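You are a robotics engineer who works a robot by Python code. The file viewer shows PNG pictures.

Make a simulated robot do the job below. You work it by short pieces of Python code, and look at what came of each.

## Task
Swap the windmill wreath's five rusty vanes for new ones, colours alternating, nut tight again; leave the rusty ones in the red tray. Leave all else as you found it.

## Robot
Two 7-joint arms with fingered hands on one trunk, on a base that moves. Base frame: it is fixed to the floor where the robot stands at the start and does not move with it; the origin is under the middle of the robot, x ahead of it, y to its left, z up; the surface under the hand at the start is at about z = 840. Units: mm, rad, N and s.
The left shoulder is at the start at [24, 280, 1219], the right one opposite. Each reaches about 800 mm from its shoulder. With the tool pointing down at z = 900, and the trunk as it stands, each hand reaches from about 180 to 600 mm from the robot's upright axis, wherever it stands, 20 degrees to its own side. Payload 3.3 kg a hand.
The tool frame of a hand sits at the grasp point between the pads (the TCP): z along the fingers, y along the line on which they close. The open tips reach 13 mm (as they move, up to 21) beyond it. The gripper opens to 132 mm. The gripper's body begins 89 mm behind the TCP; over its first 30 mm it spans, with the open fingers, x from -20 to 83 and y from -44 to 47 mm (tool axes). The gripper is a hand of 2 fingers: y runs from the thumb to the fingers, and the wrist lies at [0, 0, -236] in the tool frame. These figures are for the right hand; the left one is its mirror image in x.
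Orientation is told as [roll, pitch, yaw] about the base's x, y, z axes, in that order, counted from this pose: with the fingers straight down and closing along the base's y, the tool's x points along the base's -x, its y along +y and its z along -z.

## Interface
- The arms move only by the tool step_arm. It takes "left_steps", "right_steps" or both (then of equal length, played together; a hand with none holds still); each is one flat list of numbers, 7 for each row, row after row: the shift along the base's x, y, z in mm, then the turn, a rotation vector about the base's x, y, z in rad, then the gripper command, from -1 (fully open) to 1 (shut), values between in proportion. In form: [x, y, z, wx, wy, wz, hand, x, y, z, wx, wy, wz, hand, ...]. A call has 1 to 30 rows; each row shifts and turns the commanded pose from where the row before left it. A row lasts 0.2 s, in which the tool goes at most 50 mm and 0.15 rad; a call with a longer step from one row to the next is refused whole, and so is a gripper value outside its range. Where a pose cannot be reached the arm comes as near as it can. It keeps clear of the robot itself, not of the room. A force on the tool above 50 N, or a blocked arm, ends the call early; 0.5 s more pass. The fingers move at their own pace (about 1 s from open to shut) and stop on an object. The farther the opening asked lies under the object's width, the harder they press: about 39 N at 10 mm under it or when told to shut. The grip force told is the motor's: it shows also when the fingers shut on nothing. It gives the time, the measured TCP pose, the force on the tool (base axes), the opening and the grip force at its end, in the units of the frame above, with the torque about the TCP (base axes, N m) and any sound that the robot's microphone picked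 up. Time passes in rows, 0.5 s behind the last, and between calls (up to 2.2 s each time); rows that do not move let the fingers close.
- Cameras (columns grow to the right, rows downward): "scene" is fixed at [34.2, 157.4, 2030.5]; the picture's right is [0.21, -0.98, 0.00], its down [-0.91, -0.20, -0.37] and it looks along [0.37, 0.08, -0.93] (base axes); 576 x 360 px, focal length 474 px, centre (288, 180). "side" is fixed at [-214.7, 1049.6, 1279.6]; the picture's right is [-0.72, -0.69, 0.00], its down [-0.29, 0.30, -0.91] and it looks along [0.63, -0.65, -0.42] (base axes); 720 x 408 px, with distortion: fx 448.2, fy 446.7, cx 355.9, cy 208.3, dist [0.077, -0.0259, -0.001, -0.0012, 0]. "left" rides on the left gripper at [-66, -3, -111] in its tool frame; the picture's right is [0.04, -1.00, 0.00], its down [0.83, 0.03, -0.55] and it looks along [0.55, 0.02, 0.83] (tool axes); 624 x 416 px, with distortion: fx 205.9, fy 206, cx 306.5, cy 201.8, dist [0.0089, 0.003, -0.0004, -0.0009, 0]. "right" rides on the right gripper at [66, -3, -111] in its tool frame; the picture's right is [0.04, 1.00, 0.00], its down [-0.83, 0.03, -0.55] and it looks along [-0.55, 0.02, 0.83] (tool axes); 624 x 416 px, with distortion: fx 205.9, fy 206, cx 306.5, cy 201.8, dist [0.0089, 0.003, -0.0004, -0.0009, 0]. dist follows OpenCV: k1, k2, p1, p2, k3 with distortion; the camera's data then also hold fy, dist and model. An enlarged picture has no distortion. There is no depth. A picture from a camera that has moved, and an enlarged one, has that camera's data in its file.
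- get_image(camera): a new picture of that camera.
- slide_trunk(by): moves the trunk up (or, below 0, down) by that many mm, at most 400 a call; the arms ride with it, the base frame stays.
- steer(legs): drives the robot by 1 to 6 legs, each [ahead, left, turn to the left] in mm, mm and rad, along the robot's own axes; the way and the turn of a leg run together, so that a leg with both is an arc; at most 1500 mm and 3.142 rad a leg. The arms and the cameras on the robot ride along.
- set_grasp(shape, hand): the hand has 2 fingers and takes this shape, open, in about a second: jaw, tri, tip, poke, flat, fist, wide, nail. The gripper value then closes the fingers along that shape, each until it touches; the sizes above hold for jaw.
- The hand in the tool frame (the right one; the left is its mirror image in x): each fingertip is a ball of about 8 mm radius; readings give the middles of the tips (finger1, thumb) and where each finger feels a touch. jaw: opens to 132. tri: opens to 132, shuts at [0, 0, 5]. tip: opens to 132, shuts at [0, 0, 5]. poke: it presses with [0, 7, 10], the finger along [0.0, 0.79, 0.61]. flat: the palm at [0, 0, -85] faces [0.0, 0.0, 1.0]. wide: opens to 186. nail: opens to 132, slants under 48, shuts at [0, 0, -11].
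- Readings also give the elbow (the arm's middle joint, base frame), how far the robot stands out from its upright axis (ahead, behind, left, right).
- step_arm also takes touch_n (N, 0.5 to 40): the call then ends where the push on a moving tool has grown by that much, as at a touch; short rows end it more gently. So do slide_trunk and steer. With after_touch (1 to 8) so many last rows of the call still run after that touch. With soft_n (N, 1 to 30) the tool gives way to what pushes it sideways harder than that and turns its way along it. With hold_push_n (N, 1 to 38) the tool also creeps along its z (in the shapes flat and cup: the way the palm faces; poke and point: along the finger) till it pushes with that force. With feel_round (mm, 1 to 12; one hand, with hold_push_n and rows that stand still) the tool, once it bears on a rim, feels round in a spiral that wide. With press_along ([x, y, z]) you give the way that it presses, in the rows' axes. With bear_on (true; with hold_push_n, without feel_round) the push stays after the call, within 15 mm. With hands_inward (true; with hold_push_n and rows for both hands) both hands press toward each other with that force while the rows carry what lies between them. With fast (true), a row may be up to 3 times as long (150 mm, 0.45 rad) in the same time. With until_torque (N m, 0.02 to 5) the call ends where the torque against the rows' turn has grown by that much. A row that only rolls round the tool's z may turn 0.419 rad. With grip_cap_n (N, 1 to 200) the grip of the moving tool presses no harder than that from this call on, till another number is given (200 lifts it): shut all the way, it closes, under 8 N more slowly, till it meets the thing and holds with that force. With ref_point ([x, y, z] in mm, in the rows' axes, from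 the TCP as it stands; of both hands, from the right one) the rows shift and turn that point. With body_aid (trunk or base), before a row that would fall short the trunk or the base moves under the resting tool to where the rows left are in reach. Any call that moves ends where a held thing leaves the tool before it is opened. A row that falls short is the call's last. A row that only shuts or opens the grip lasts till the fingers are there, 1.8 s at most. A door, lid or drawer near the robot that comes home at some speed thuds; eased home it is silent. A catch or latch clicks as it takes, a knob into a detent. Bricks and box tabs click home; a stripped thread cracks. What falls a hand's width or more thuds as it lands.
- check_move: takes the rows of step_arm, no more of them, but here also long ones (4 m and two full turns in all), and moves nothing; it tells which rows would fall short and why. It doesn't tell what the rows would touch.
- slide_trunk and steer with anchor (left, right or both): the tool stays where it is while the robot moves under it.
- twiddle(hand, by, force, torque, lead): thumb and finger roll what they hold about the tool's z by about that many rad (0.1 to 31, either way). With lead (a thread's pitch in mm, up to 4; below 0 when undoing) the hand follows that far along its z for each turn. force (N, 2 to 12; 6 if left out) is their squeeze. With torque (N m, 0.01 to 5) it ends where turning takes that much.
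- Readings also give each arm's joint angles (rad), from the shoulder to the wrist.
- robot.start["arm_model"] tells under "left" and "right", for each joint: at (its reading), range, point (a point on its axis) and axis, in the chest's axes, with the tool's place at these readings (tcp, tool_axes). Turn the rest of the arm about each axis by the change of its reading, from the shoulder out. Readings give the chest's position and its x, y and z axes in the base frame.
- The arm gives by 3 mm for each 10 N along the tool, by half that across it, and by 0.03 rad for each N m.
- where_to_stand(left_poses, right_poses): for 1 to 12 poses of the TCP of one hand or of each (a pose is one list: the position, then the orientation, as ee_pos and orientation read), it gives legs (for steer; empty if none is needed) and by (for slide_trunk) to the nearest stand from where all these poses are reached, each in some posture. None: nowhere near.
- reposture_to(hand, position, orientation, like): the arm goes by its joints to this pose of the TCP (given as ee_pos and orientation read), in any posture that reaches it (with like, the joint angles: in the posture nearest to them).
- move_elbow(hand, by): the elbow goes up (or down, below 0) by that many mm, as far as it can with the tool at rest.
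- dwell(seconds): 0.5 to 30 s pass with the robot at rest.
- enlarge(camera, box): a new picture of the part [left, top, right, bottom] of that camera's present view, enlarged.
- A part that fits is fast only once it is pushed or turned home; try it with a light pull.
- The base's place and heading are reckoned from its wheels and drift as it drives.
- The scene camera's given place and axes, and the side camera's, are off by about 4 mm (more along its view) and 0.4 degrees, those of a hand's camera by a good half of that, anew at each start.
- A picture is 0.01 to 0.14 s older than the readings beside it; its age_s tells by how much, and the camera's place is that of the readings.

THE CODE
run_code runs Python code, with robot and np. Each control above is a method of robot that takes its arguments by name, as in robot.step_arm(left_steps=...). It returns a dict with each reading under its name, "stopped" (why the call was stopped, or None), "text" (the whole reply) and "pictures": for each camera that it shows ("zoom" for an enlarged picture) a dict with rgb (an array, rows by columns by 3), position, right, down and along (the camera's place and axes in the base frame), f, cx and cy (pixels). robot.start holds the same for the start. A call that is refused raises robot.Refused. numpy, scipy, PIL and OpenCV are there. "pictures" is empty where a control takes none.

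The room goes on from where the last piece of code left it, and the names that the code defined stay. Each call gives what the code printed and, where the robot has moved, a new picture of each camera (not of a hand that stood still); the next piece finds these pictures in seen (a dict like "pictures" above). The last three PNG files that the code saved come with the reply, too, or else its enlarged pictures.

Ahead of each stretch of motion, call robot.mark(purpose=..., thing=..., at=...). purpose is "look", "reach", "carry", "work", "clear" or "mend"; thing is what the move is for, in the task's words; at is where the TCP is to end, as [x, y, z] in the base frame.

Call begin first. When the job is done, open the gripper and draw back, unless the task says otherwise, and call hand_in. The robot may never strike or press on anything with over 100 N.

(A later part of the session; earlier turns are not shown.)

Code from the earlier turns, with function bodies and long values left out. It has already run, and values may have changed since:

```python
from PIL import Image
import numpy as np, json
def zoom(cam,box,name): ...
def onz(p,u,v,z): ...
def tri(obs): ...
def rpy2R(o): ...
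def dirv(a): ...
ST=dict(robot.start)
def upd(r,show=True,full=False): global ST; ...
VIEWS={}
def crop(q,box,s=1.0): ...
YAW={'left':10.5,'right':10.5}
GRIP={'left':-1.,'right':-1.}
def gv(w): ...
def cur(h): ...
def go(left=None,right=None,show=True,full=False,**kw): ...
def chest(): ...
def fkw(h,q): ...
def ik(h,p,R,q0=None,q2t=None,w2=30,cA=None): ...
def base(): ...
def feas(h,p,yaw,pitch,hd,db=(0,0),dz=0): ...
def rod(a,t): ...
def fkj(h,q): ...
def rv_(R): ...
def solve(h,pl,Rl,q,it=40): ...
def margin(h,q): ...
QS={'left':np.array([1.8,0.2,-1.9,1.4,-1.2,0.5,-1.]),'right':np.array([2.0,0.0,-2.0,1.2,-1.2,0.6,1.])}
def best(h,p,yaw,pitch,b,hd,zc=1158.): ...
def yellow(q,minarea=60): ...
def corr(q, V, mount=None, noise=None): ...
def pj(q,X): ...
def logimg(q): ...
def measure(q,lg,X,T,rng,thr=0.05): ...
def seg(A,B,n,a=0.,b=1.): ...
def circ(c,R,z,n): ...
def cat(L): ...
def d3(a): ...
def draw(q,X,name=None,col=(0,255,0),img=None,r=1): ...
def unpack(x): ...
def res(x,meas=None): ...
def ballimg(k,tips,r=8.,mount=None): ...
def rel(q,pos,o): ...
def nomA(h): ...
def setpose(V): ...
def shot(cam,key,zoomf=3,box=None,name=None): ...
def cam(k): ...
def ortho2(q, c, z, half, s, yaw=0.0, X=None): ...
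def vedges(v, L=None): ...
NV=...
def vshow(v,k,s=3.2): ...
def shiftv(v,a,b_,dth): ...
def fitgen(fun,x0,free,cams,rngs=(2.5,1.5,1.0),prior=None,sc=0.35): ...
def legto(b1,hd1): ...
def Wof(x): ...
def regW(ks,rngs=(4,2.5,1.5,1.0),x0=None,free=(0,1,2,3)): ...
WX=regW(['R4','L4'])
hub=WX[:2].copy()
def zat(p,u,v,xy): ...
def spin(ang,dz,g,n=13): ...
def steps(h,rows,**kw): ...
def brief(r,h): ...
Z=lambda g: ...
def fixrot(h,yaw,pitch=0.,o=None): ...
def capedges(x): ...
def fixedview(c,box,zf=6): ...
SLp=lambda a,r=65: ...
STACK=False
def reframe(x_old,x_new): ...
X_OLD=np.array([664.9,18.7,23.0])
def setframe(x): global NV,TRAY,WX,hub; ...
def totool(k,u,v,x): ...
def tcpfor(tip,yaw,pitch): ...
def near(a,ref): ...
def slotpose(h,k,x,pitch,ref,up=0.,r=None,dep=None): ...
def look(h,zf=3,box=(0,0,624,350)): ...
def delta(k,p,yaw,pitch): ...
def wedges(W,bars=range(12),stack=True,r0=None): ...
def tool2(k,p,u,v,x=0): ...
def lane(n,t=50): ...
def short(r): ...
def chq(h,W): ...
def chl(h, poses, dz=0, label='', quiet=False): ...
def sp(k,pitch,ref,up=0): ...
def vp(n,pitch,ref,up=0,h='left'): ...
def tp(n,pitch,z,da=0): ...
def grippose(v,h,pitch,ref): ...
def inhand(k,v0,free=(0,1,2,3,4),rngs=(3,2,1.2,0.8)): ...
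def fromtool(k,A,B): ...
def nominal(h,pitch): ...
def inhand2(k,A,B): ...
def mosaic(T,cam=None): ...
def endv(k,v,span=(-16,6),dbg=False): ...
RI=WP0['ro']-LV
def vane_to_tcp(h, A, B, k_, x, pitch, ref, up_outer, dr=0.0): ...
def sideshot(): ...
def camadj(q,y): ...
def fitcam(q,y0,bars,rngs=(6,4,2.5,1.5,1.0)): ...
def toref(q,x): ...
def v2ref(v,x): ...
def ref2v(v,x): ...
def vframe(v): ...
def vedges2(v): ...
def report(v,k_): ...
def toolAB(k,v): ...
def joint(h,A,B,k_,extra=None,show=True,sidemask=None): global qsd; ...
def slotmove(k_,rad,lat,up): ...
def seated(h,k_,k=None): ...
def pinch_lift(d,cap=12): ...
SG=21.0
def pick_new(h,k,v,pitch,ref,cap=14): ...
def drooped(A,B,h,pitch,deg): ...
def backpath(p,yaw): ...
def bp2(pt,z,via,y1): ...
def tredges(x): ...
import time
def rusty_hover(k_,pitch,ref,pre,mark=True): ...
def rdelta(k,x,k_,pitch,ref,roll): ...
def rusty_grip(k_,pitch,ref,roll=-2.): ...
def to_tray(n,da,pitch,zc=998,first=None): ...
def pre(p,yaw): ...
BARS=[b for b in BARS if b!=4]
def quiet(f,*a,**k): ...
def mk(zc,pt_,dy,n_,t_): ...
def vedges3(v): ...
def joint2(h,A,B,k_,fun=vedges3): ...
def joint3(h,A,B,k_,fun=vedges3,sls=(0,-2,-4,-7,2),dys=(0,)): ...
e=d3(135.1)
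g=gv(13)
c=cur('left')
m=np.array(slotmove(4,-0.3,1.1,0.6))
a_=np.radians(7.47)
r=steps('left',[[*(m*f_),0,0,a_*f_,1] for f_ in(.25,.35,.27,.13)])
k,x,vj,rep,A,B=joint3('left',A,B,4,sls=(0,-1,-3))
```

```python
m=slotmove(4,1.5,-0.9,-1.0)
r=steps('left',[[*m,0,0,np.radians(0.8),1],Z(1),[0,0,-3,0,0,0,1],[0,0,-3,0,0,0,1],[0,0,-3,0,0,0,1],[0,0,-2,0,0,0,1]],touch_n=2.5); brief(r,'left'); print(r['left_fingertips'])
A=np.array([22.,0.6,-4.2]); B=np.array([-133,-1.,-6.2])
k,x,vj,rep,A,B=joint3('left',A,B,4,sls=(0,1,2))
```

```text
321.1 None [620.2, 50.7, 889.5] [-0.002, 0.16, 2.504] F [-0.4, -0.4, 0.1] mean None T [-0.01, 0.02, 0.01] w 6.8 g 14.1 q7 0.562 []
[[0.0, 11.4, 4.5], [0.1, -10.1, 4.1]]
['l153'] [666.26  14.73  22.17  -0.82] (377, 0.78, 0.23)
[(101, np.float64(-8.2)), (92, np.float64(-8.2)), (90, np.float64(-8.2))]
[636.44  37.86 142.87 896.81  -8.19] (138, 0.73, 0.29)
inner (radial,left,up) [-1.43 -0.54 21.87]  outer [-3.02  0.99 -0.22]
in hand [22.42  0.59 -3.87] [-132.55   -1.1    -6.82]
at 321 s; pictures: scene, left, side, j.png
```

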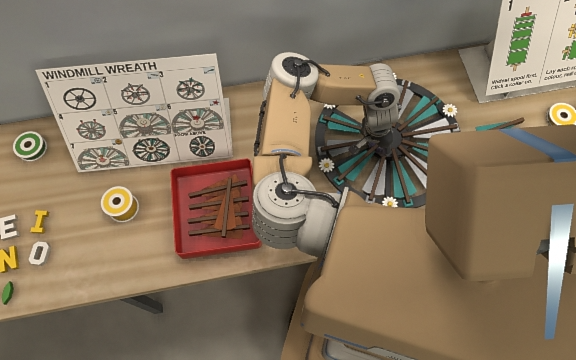

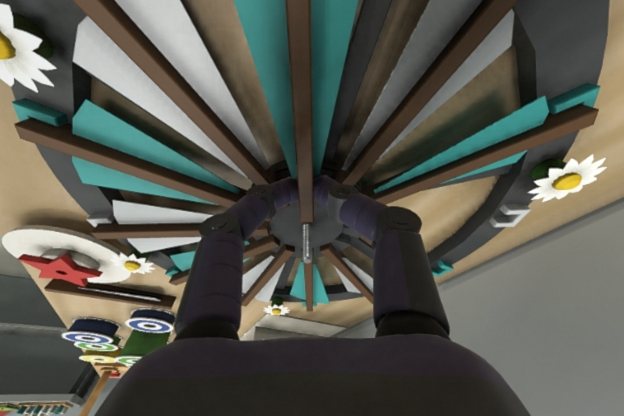

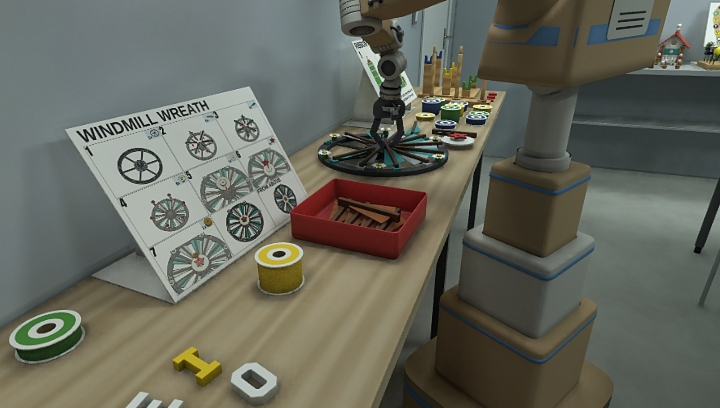

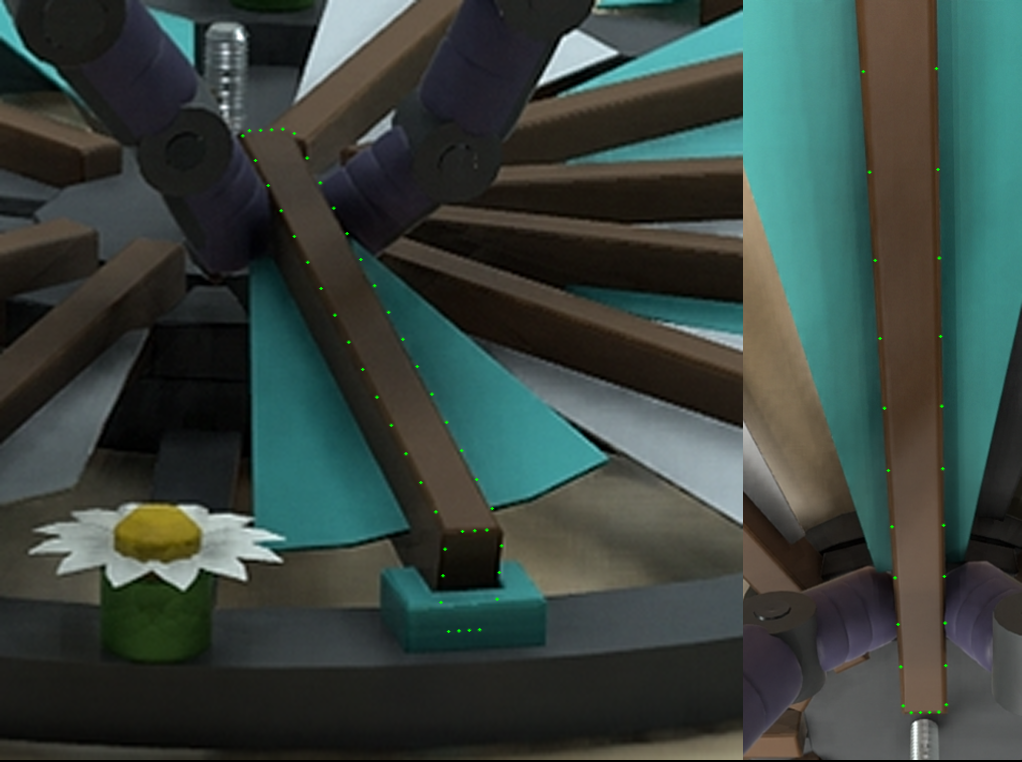

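```python
m=slotmove(4,0.8,0.3,-2.5)
r=steps('left',[[*m,0,0,0,1],[0,0,-3,0,0,0,1],[0,0,-2.5,0,0,0,1],[0,0,-1.5,0,0,0,1],[0,0,-1.5,0,0,0,1],[0,0,-1.5,0,0,0,1]],touch_n=2.5); brief(r,'left'); print(r['left_fingertips'],r.get('left_touch'))
k,x,vj,rep,A,B=joint3('left',A,B,4,sls=(3,4.5,6))
```

```text
322.9 stopped in row 6 (left hand): the force on the tool changed by as much as was asked; the commanded pose now lies on the row's line, as far along as the tool got [619.5, 53.1, 879.4] [-0.002, 0.16, 2.504] F [-0.7, 0.3, 2.2] mean None T [-0.04, 0.07, -0.02] w 6.9 g 13.9 q7 0.539 []
[[0.0, 11.4, 4.5], [0.1, -10.1, 4.1]] [[0.4, 5.9, 4.5], [0.1, -3.8, 5.0]]
['l154'] [666.64  15.05  22.26   0.07] (373, 0.75, 0.21)
[(102, np.float64(-3.6)), (101, np.float64(-3.6)), (80, np.float64(-4.9))]
[636.77  37.53 142.9  884.63  -3.57] (140, 0.73, 0.24)
inner (radial,left,up) [-0.44 -0.47  9.54]  outer [-0.75  1.15 -0.1 ]
in hand [23.55  0.76 -1.61] [-130.71   -0.83  -16.69]
at 323 s; pictures: scene, left, side, j.png
```

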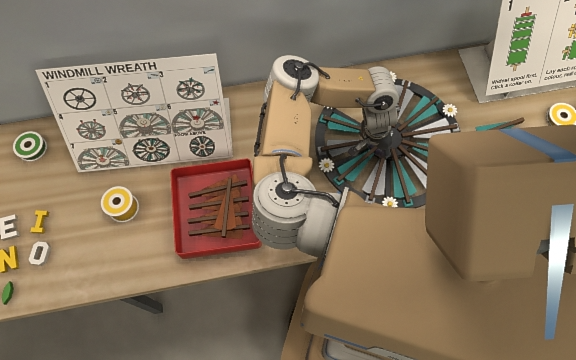

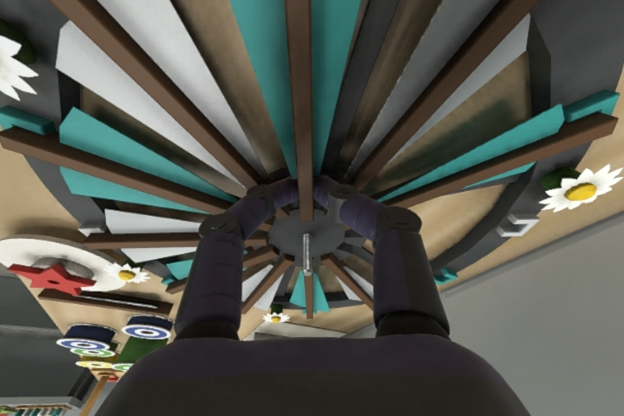

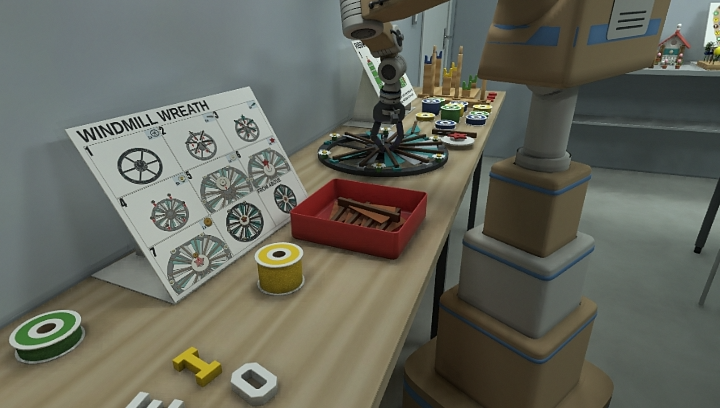

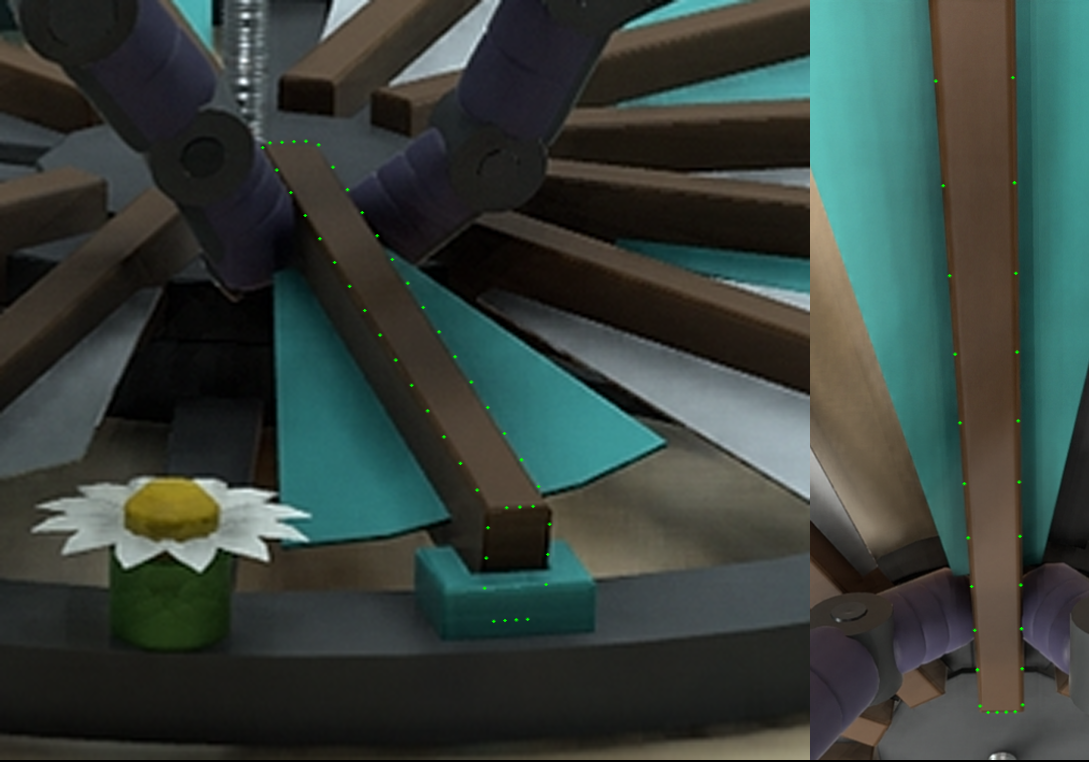

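```python
c=cur('left'); robot.mark(purpose='clear',thing='new teal vane',at=[c[0],c[1],c[2]+1])
r=steps('left',[[*slotmove(4,0,0.3,1.2),0,0,0,gv(14)],Z(gv(14))]); brief(r,'left'); print(r['left_fingertips'])
k,x=seated('left',4)
```

```text
323.8 None [619.5, 51.5, 880.6] [-0.002, 0.16, 2.504] F [0.6, 0.0, 0.4] mean None T [0.01, 0.02, -0.02] w 12.7 g 0.1 q7 0.543 []
[[-0.9, 14.0, 4.4], [0.2, -12.4, 3.6]]
['l155'] [666.22  14.35  22.23   0.19] (390, 0.76, 0.2)
(120, 0.84, 0.23)
inner (radial,left,up) [-0.42 -0.03  0.55]  outer [-0.42  0.91 -0.35]
at 324 s; pictures: scene, left, side, j.png
```

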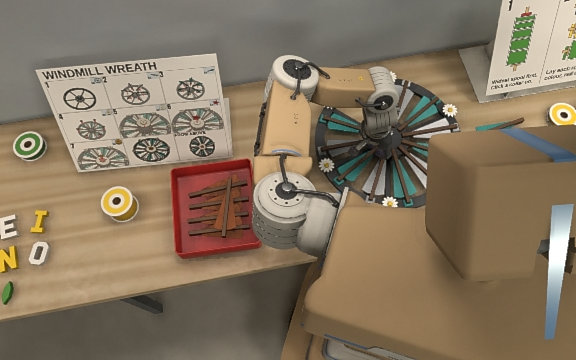

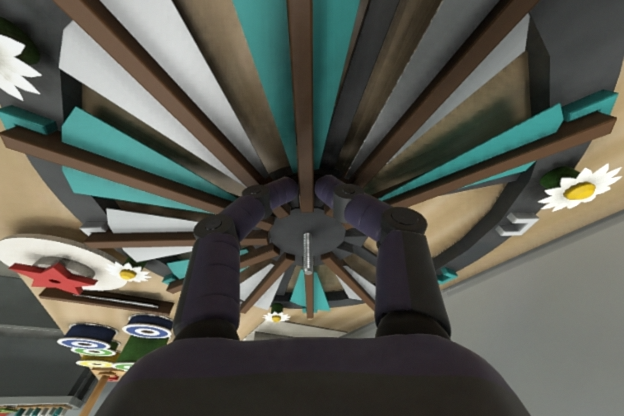

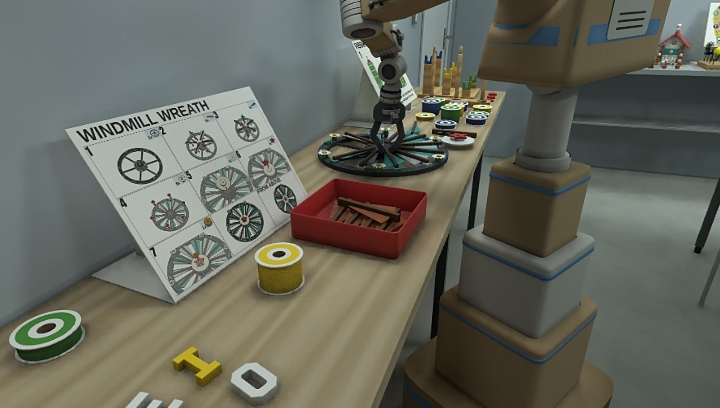

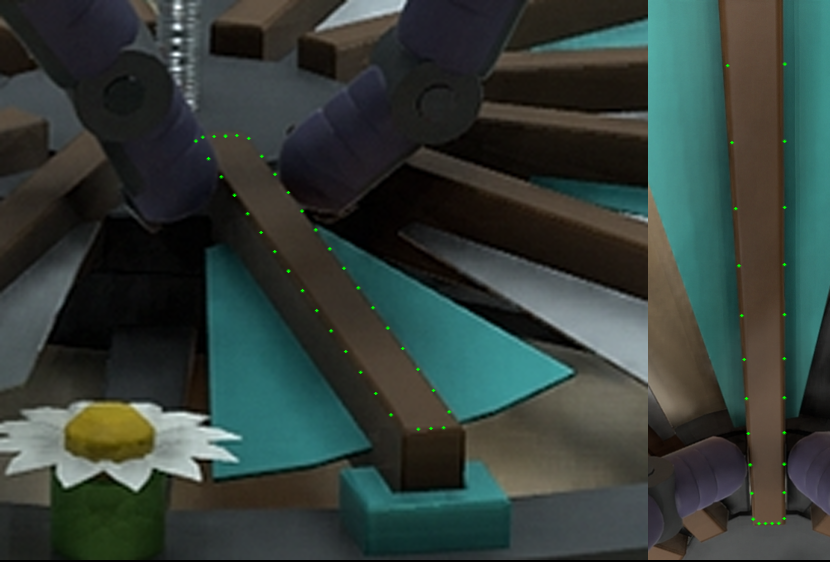

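```python
BARS=sorted(set(BARS+[4]))
print(QS)
f_,da_=reframe(X_OLD,WX); PARK=f_([551.7,-229.5]); print(PARK,da_,f_([203,25]))
def RP(p1,p2):
    t2,yt=grippose(NV['T2'],'right',p1,122); s0,y0_=slotpose('right',0,WX,p1,22,r=RI+SG)
    g3,yg=grippose(NV['G3'],'right',p2,22); s1,y1_=slotpose('right',1,WX,p2,52,r=RI+SG)
    return dict(T2=(t2,yt,p1),T2u=(t2+[-10,10,90],yt,p1),s0=(s0+[0,0,5],y0_,p1),s0u=(s0+[0,0,70],y0_,p1),G3=(g3,yg,p2),G3u=(g3+[0,0,90],yg,p2),s1=(s1+[0,0,5],y1_,p2),s1u=(s1+[0,0,70],y1_,p2),hub=([*hub,877],68,0),hubu=([*hub,930],68,0),park=([*PARK,856],68,0),parku=([*PARK,930],68,0))
t0=time.time()
for b_,hd_,zc in(((203,21),13.2,1158),((205,0),17.5,1158),((205,0),17.5,1220),((212,-10),18,1190)):
    for p1,p2 in((-12,-12),(-4,-8)):
        print(b_,hd_,zc,p1,p2,{n:round(best('right',*v_,b_,hd_,zc)[0],2) for n,v_ in RP(p1,p2).items()})
print(time.time()-t0)
```

```text
{'left': array([ 1.8,  0.2, -1.9,  1.4, -1.2,  0.5, -1. ]), 'right': array([ 2. ,  0. , -2. ,  1.2, -1.2,  0.6,  1. ])}
[ 549.41 -231.83] -0.695999999999998 [203.83  26.89]
(203, 21) 13.2 1158 -12 -12 {'T2': np.float64(-0.29), 'T2u': np.float64(-0.38), 's0': np.float64(0.3), 's0u': np.float64(0.28), 'G3': np.float64(0.15), 'G3u': np.float64(-0.08), 's1': np.float64(0.32), 's1u': np.float64(0.3), 'hub': np.float64(0.27), 'hubu': np.float64(0.26), 'park': np.float64(0.14), 'parku': np.float64(0.1)}
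(203, 21) 13.2 1158 -4 -8 {'T2': np.float64(0.01), 'T2u': np.float64(-0.08), 's0': np.float64(0.13), 's0u': np.float64(0.1), 'G3': np.float64(0.17), 'G3u': np.float64(-0.01), 's1': np.float64(0.22), 's1u': np.float64(0.2), 'hub': np.float64(0.27), 'hubu': np.float64(0.26), 'park': np.float64(0.14), 'parku': np.float64(0.1)}
(205, 0) 17.5 1158 -12 -12 {'T2': np.float64(-0.04), 'T2u': np.float64(-0.16), 's0': np.float64(0.34), 's0u': np.float64(0.33), 'G3': np.float64(0.03), 'G3u': np.float64(-0.02), 's1': np.float64(0.36), 's1u': np.float64(0.35), 'hub': np.float64(0.32), 'hubu': np.float64(0.31), 'park': np.float64(0.05), 'parku': np.float64(0.01)}
(205, 0) 17.5 1158 -4 -8 {'T2': np.float64(0.29), 'T2u': np.float64(0.17), 's0': np.float64(0.21), 's0u': np.float64(0.18), 'G3': np.float64(0.08), 'G3u': np.float64(-0.15), 's1': np.float64(0.28), 's1u': np.float64(0.26), 'hub': np.float64(0.32), 'hubu': np.float64(0.31), 'park': np.float64(0.05), 'parku': np.float64(0.01)}
(205, 0) 17.5 1220 -12 -12 {'T2': np.float64(0.0), 'T2u': np.float64(0.11), 's0': np.float64(0.34), 's0u': np.float64(0.34), 'G3': np.float64(0.15), 'G3u': np.float64(0.0), 's1': np.float64(0.36), 's1u': np.float64(0.36), 'hub': np.float64(0.32), 'hubu': np.float64(0.32), 'park': np.float64(0.16), 'parku': np.float64(0.04)}
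(205, 0) 17.5 1220 -4 -8 {'T2': np.float64(0.29), 'T2u': np.float64(0.26), 's0': np.float64(0.2), 's0u': np.float64(0.21), 'G3': np.float64(0.19), 'G3u': np.float64(0.05), 's1': np.float64(0.28), 's1u': np.float64(0.28), 'hub': np.float64(0.32), 'hubu': np.float64(0.32), 'park': np.float64(0.16), 'parku': np.float64(0.04)}
(212, -10) 18 1190 -12 -12 {'T2': np.float64(0.17), 'T2u': np.float64(0.17), 's0': np.float64(0.33), 's0u': np.float64(0.32), 'G3': np.float64(0.04), 'G3u': np.float64(-0.08), 's1': np.float64(0.35), 's1u': np.float64(0.35), 'hub': np.float64(0.31), 'hubu': np.float64(0.3), 'park': np.float64(0.06), 'parku': np.float64(-0.02)}
(212, -10) 18 1190 -4 -8 {'T2': np.float64(0.35), 'T2u': np.float64(0.23), 's0': np.float64(0.2), 's0u': np.float64(0.2), 'G3': np.float64(0.07), 'G3u': np.float64(-0.11), 's1': np.float64(0.27), 's1u': np.float64(0.27), 'hub': np.float64(0.31), 'hubu': np.float64(0.3), 'park': np.float64(0.06), 'parku': np.float64(-0.02)}
2.5875086784362793
at 324 s; pictures: none, as the robot has not moved
```

```python
t0=time.time(); out=[]
for b_ in((203,-60),(210,-30),(205,0),(195,-20),(195,15)):
  for hd_ in(12,17,22,27):
    for zc in(1230,1280):
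        P_=RP(-6,-6); ms={n:best('right',*v_,b_,hd_,zc)[0] for n,v_ in P_.items() if n in('T2','s0','G3u','s1','hub','parku')}
        out.append((round(min(ms.values()),2),b_,hd_,zc,{n:round(float(m),2) for n,m in ms.items()}))
    if time.time()-t0>40: break
out.sort(key=lambda t:-t[0])
for o in out[:12]: print(o)
print(time.time()-t0)
```

```text
(np.float64(0.11), (205, 0), 17, 1280, {'T2': 0.11, 's0': 0.18, 'G3u': 0.16, 's1': 0.16, 'hub': 0.28, 'parku': 0.14})
(np.float64(0.09), (195, -20), 22, 1280, {'T2': 0.24, 's0': 0.26, 'G3u': 0.09, 's1': 0.23, 'hub': 0.35, 'parku': 0.09})
(np.float64(0.08), (195, 15), 22, 1280, {'T2': 0.18, 's0': 0.41, 'G3u': 0.16, 's1': 0.39, 'hub': 0.45, 'parku': 0.08})
(np.float64(0.06), (195, -20), 17, 1230, {'T2': 0.13, 's0': 0.08, 'G3u': 0.11, 's1': 0.06, 'hub': 0.21, 'parku': 0.11})
(np.float64(0.05), (205, 0), 17, 1230, {'T2': 0.19, 's0': 0.23, 'G3u': 0.05, 's1': 0.2, 'hub': 0.31, 'parku': 0.06})
(np.float64(0.04), (205, 0), 22, 1280, {'T2': 0.32, 's0': 0.37, 'G3u': 0.09, 's1': 0.35, 'hub': 0.42, 'parku': 0.04})
(np.float64(0.02), (210, -30), 17, 1230, {'T2': 0.3, 's0': 0.08, 'G3u': 0.02, 's1': 0.05, 'hub': 0.2, 'parku': 0.06})
(np.float64(0.02), (210, -30), 22, 1280, {'T2': 0.41, 's0': 0.25, 'G3u': 0.02, 's1': 0.22, 'hub': 0.32, 'parku': 0.04})
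(np.float64(0.01), (203, -60), 22, 1280, {'T2': 0.37, 's0': 0.05, 'G3u': 0.01, 's1': 0.02, 'hub': 0.19, 'parku': 0.1})
(np.float64(0.01), (195, -20), 22, 1230, {'T2': 0.34, 's0': 0.3, 'G3u': 0.02, 's1': 0.27, 'hub': 0.36, 'parku': 0.01})
(np.float64(0.01), (195, 15), 17, 1230, {'T2': 0.03, 's0': 0.27, 'G3u': 0.01, 's1': 0.25, 'hub': 0.34, 'parku': 0.09})
(np.float64(-0.0), (210, -30), 17, 1280, {'T2': 0.21, 's0': 0.02, 'G3u': 0.1, 's1': -0.0, 'hub': 0.16, 'parku': 0.14})
6.689563989639282
at 324 s; pictures: none, as the robot has not moved
```

```python
Lw=[dict(d=[0,0,16],v=16),dict(d=[-4,4,40],v=40,g=gv(20)),dict(p=[600,75,1105],yaw=100,pitch=0,v=48)]
print(chq('left',Lw)); lg_=legto((200,5),20); print(lg_, base())
robot.mark(purpose='clear',thing='new teal vane',at=[600,75,1105])
r=go(left=Lw)
z=zoom('scene',[305,60,475,220],'z1.png')
```

```text
9 every row is in reach
True
[5.315123239995604, 65.19236697350453, 0.44906585039886593] (array([202.8, -59.8]), np.float64(-5.729577951308233))
t 326.7 stopped: None
  left [599.1, 76.3, 1106.0] [0.0, -0.002, 1.747] F [0.5, -0.2, 0.2] T [0.01, 0.02, 0.0] w 20.7 g 0.1
  right [449.7, -417.1, 1119.5] [0.003, 0.001, 0.845] F [-0.7, 0.2, -0.2] T [-0.01, 0.01, -0.02] w 132.0 g 0.0
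at 327 s; pictures: scene, left, side, z1.png
```

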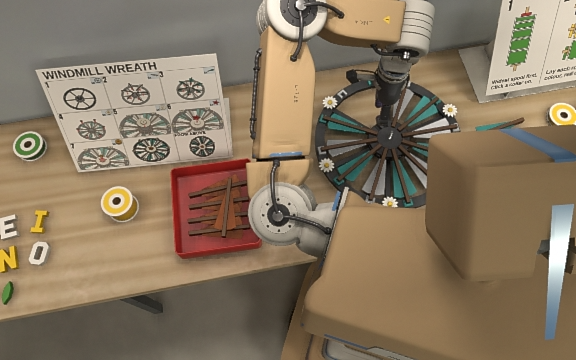

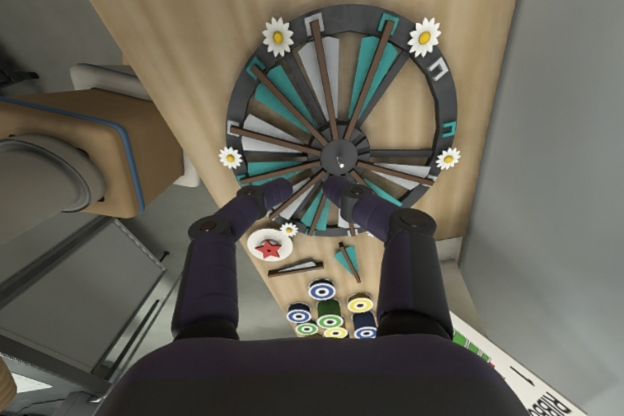

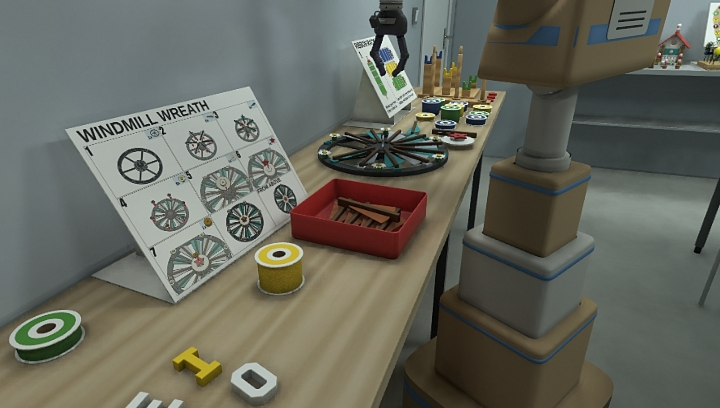

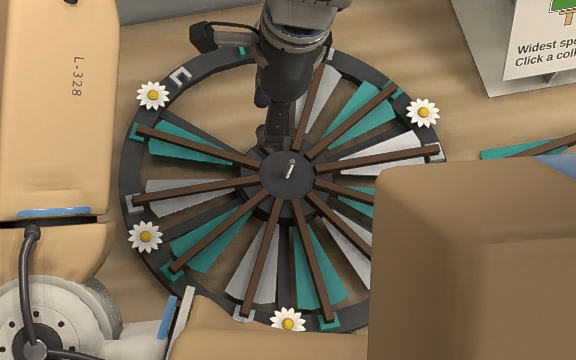

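```python
t2,yt=grippose(NV['T2'],'right',-6,122)
robot.mark(purpose='reach',thing='new teal vane',at=list(t2))
h0=base()[1]; r=robot.steer(legs=[lg_]); upd(r); dh=base()[1]-h0
for h in YAW: YAW[h]+=dh; YAW[h]=cur(h)[3]
r=robot.slide_trunk(by=-65); upd(r); print(base(),ST['chest position'],YAW)
```

```text
t 328.6 stopped: None
  left [494.4, 301.4, 1105.3] [-0.001, -0.003, 2.208] F [-0.1, 0.4, 0.2] T [-0.03, 0.04, 0.0] w 20.7 g 0.2
  right [578.1, -205.6, 1119.1] [0.004, -0.001, 1.304] F [0.4, -0.5, -0.3] T [0.0, -0.06, -0.01] w 132.0 g 0.1
t 329.9 stopped: None
  left [494.1, 302.3, 1042.0] [-0.001, -0.001, 2.206] F [0.3, -0.2, 0.6] T [0.02, 0.0, 0.02] w 20.7 g 0.1
  right [577.1, -205.8, 1055.2] [0.003, -0.004, 1.302] F [-0.1, -1.0, 1.0] T [0.03, -0.01, 0.02] w 132.0 g 0.1
(array([197.4,   4.6]), np.float64(20.51188906568347)) [204.0, 5.4, 1278.3] {'left': np.float64(126.50908116488579), 'right': np.float64(74.71369648505936)}
at 330 s; pictures: scene, right, left, side
```

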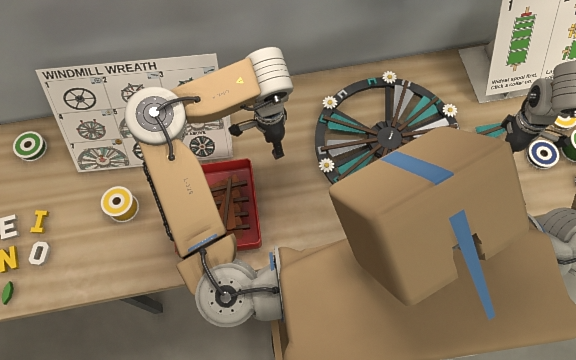

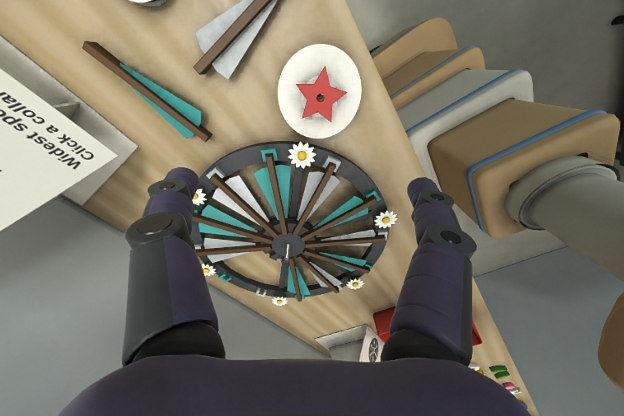

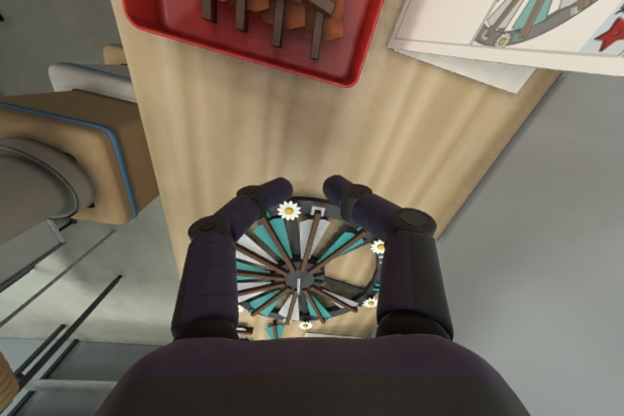

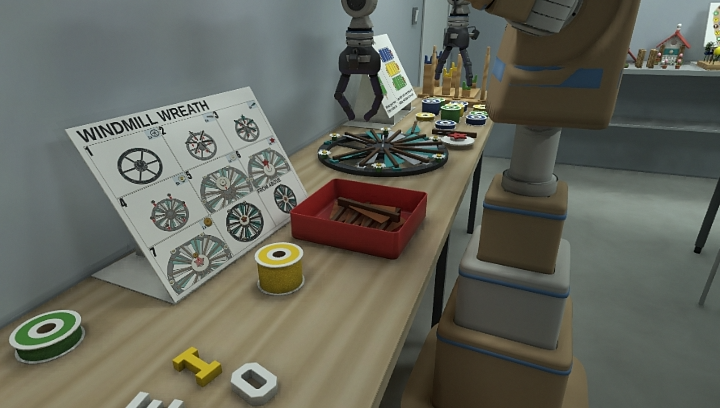

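```python
kr=look('right'); kl=look('left')
xs_=[]
for dx in(-4,0,4):
    for dy in(-4,0,4):
        xx,i=fitgen(lambda x:wedges(Wof(x),BARS,STACK),WX+[dx,dy,0,0],(0,1,2),[cam(kr)],(5,3,2,1.2)); xs_.append((i[0]*i[1],xx))
xs_.sort(key=lambda t:-t[0]); print(xs_[:3])
xr=regW([kr],(2.5,1.5,1.0),x0=xs_[0][1]); xl=regW([kl],(4,2.5,1.5,1.0),x0=xr,free=(0,1,2))
xr3=regW([kr],(2.5,1.5,1.0),x0=xs_[0][1],free=(0,1,2))
setframe(xr3); print(WX,NV['T2'],NV['G3'])
q=cam(kr)
for n in('T2','G3'):
    v,i=fitgen(vedges,NV[n],(0,1,2),[q],(6,4,2.5,1.5,1),prior=[6,6,4]); print(n,v,i); NV[n]=list(v)
im=draw(q,np.vstack([vedges(NV['T2'])[0],vedges(NV['G3'])[0],wedges(Wof(WX),BARS,STACK)[0]]),r=2); Image.fromarray(im[:950,:1300]).save('t.png')
```

```text
[(334.18, array([665.46,  18.32,  22.94,   0.  ])), (334.18, array([665.46,  18.32,  22.94,   0.  ])), (334.18, array([665.46,  18.32,  22.94,   0.  ]))]
['r156'] [665.52  18.63  22.94  -0.33] (538, 0.64, 0.32)
['l157'] [665.16  19.55  22.94  -0.33] (452, 0.56, 0.34)
['r156'] [665.47  18.31  22.93   0.  ] (539, 0.62, 0.32)
[665.47  18.31  22.93   0.  ] [np.float64(809.1635561879971), np.float64(-340.9396339872168), np.float64(122.65836384475438), np.float64(860.5), np.float64(0.0)] [np.float64(552.8636414426272), np.float64(-350.2329358999624), np.float64(22.286735738343314), np.float64(860.5), np.float64(0.0)]
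T2 [ 809.1  -340.42  122.85  860.5     0.  ] (74, 0.92, 0.2)
G3 [ 553.38 -350.44   22.51  860.5     0.  ] (48, 1.0, 0.05)
at 330 s; pictures: t.png
```

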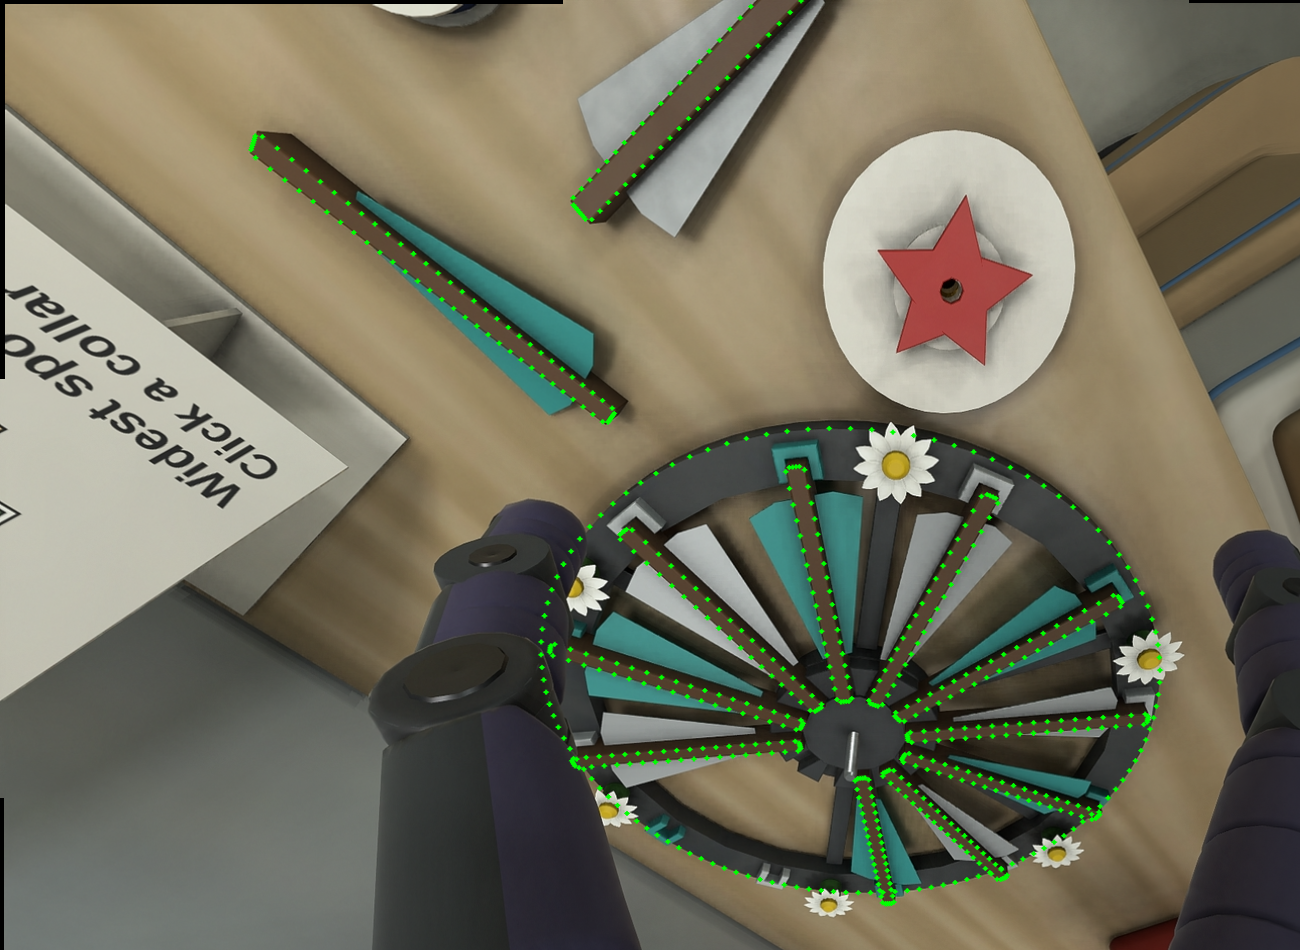

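```python
zs_=zoom('side',[340,25,460,145],'z1.png')
print(zs_['rgb'].shape)
print(onz(q,408,438,844),onz(q,243,614,844),onz(q,6,105,844))
```

```text
(411, 720, 3)
[ 842.47 -221.19  844.  ] [1016.06 -146.32  844.  ] [ 909.   -376.64  844.  ]
at 330 s; pictures: z1.png
```

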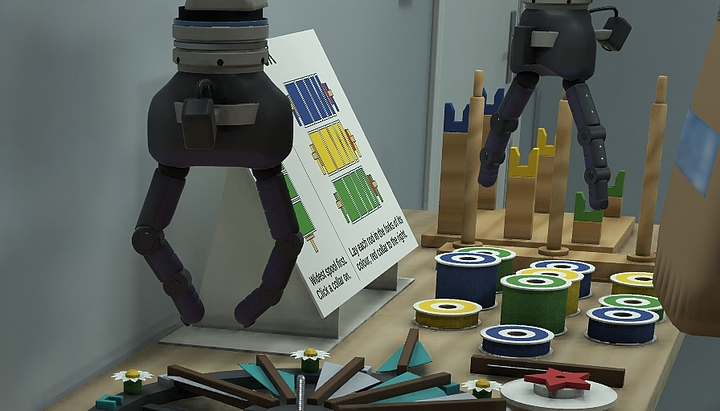

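```python
print(tri([(q,348,467),(zs_,324,318)]), tri([(q,408,438),(zs_,337,345)]))
C_=tri([(q,348,467),(zs_,324,318)])[0]
t2,yt=grippose(NV['T2'],'right',-6,122); print(t2,yt,'clear along 23deg:',(C_-t2)@d3(23))
s0,y0_=slotpose('right',0,WX,-6,22,r=RI+SG)
for PT in(-4,-6,-9):
    t2,yt=grippose(NV['T2'],'right',PT,122); s0,y0_=slotpose('right',0,WX,PT,22,r=RI+SG)
    chl('right',[[*(t2+[-40,10,80]),yt,PT],[*(t2+[2,-2,-3]),yt,PT],[*(t2+[0,0,60]),yt,PT],[730,-200,950,100,PT],[*(s0+[0,0,70]),y0_,PT],[*(s0+[2,2,3]),y0_,PT]],label=str(PT))
```

```text
(array([ 841.1, -222.1,  885.7]), [1.1, 1.1]) (array([ 825.56, -224.68,  859.74]), [2.6, 2.6])
[ 797.99 -323.21  858.47] 122.84831061411754 clear along 23deg: 79.1919544974967
-4 0 6 row is in reach
-6 0 6 row is in reach
-9 0 6 row is in reach
at 330 s; pictures: scene, side
```

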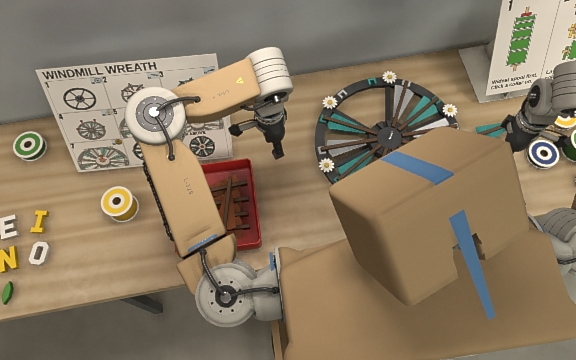

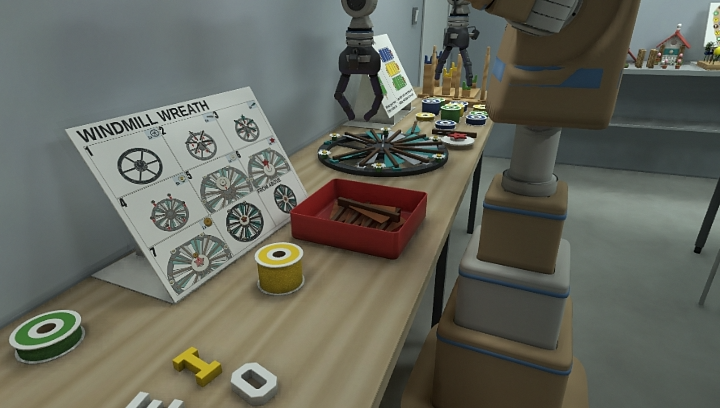

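```python
DEP=8.0; SG=22.0; PT=-7
t2,yt=grippose(NV['T2'],'right',PT,122)
Rw=[dict(p=t2+[-45,15,95],yaw=yt-6,pitch=PT,g=gv(22),v=46),dict(p=t2+[-4,1,34],yaw=yt,v=40),dict(p=t2+[0,0,14],v=12)]
if chq('right',Rw+[dict(p=t2)]):
    robot.mark(purpose='reach',thing='new teal vane',at=list(t2))
    r=go(right=Rw); print(r['right_fingertips'],r['right_joint angles'])
    k=look('right'); v,i=fitgen(vedges,NV['T2'],(0,1,2),[cam(k)],(4,3,2,1.2,0.8),prior=[6,6,4]); print(v,i)
    q=cam(k); o=crop(q,[600,350,1300,1000],1.0); draw(o,vedges(v)[0],'t.png')
    pg,yw=grippose(v,'right',PT,122); print(delta(k,pg,yw,PT))
```

```text
11 every row is in reach
t 333.0 stopped: None
  left [494.8, 303.3, 1041.5] [0.0, -0.003, 2.206] F [0.3, 0.6, 0.5] T [-0.02, 0.03, -0.01] w 20.7 g 0.1
  right [797.0, -320.8, 869.1] [-0.002, -0.118, 2.147] F [-0.2, 0.3, -0.4] T [0.0, 0.01, 0.01] w 21.0 g 0.0
[[-0.4, 18.8, 5.0], [0.1, -19.4, 5.4]] [1.494, 0.639, -2.344, 0.557, -0.993, 0.744, -1.649]
[ 810.08 -337.92  122.94  860.5     0.  ] (67, 0.9, 0.26)
(array([  2.29,   2.44, -12.75]), array([ 0.,  0., -0.]))
at 333 s; pictures: scene, right, side, t.png
```

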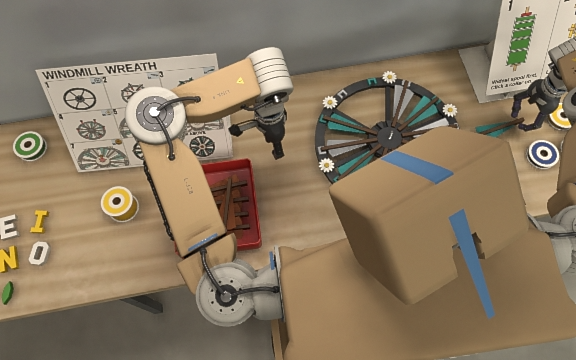

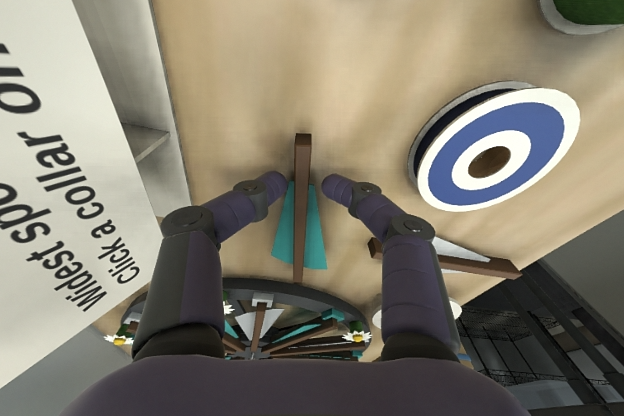

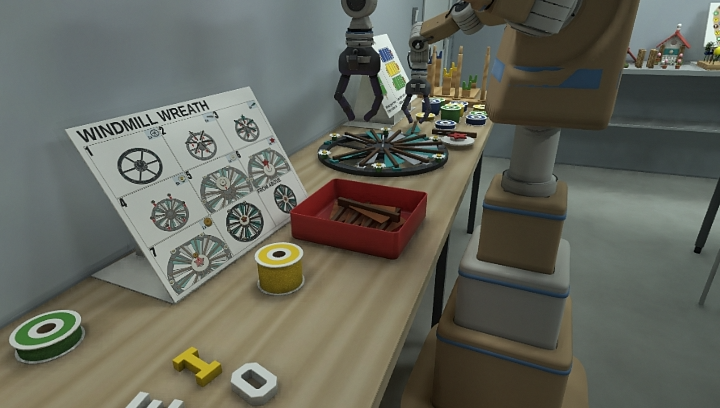

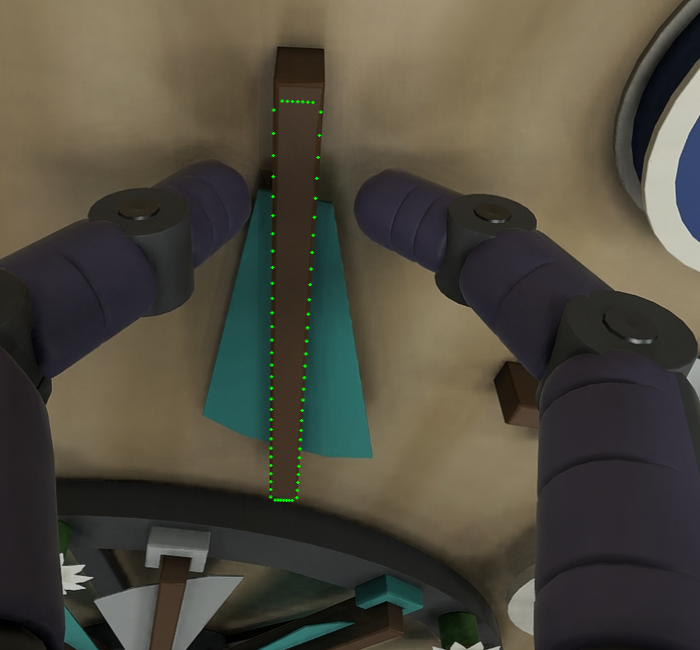

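```python
for z0 in(860.5,862,863.5):
    v0=list(v); v0[3]=z0; v0[:2]=np.array(v[:2])-(z0-860.5)*1.3*dirv(v[2])
    v_,i=fitgen(vedges2,v0,(0,1,2,3),[q],(2.5,1.6,1.1,0.8),prior=[6,6,4,4]); print(v_,i)
o=crop(q,[750,360,1050,900],1.6); draw(o,vedges2(v_)[0],'t.png')
xw=regW([k],(3,2,1.2,1),free=(3,))
# where the fingertips fall in this picture, as a check of the camera mount
V=VIEWS[k]; Rt=rpy2R(V['ori']); ft=V['pos']+np.array(ST['right_fingertips'])@Rt.T; print(pj(q,ft)[0]-[600,350])
```

```text
[ 812.5  -341.99  122.83  863.13    0.  ] (92, 0.92, 0.16)
[ 812.51 -342.    122.83  863.15    0.  ] (92, 0.92, 0.16)
[ 812.51 -342.    122.83  863.16    0.  ] (92, 0.92, 0.16)
['r158'] [665.47  18.31  22.93   1.18] (284, 0.43, 0.46)
[[397.68 209.66]
 [217.55 200.06]]
at 333 s; pictures: t.png
```

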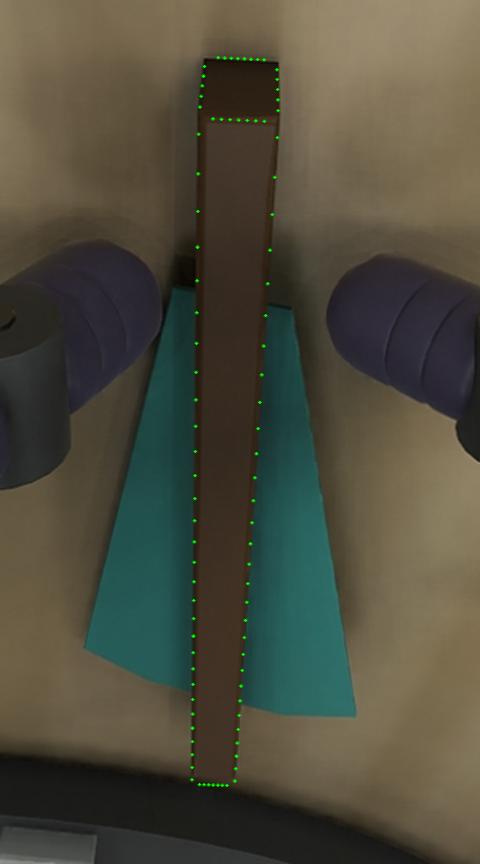

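```python
v=np.array(v_); v[3]=862.4
pg,yw=grippose(v,'right',PT,122); d,rv=delta(k,pg,yw,PT); print(d,rv*1000); g=GRIP['right']
r=steps('right',[[d[0]*.8,d[1]*.8,d[2]*0.2,*rv,g],[d[0]*.2,d[1]*.2,d[2]*0.4,0,0,0,g],[0,0,d[2]*0.4,0,0,0,g]]); brief(r,'right'); print(r['right_fingertips'],r.get('right_touch'),r['right_joint angles'])
k=look('right'); q=cam(k); v2,i=fitgen(vedges2,v_,(0,1,2,3),[q],(3,2,1.2,0.8),prior=[6,6,4,4]); print(v2,i)
o=crop(q,[700,330,1150,950],1.4); draw(o,vedges2(v2)[0],'t.png')
pg,yw=grippose(v2,'right',PT,122); d,rv=delta(k,pg,yw,PT); print(d@d3(v2[2]),d@d3(v2[2]+90),d[2],rv*1000)
```

```text
[  4.76  -1.62 -10.85] [ 1.65  2.15 -4.81]
334.0 None [802.5, -321.9, 859.1] [-0.002, -0.125, 2.136] F [-0.3, 0.3, 0.1] mean None T [-0.02, 0.02, -0.02] w 21.0 g 0.2 q7 -1.59 []
[[-0.4, 18.8, 5.0], [0.1, -19.4, 5.4]] None [1.438, 0.583, -2.442, 0.445, -0.904, 0.864, -1.59]
[ 813.11 -341.4   122.85  861.25    0.  ] (91, 0.95, 0.16)
-0.14436583046830942 0.06929639902930299 -0.8675319962462709 [-0.77 -0.13  4.06]
at 334 s; pictures: scene, right, side, t.png
```

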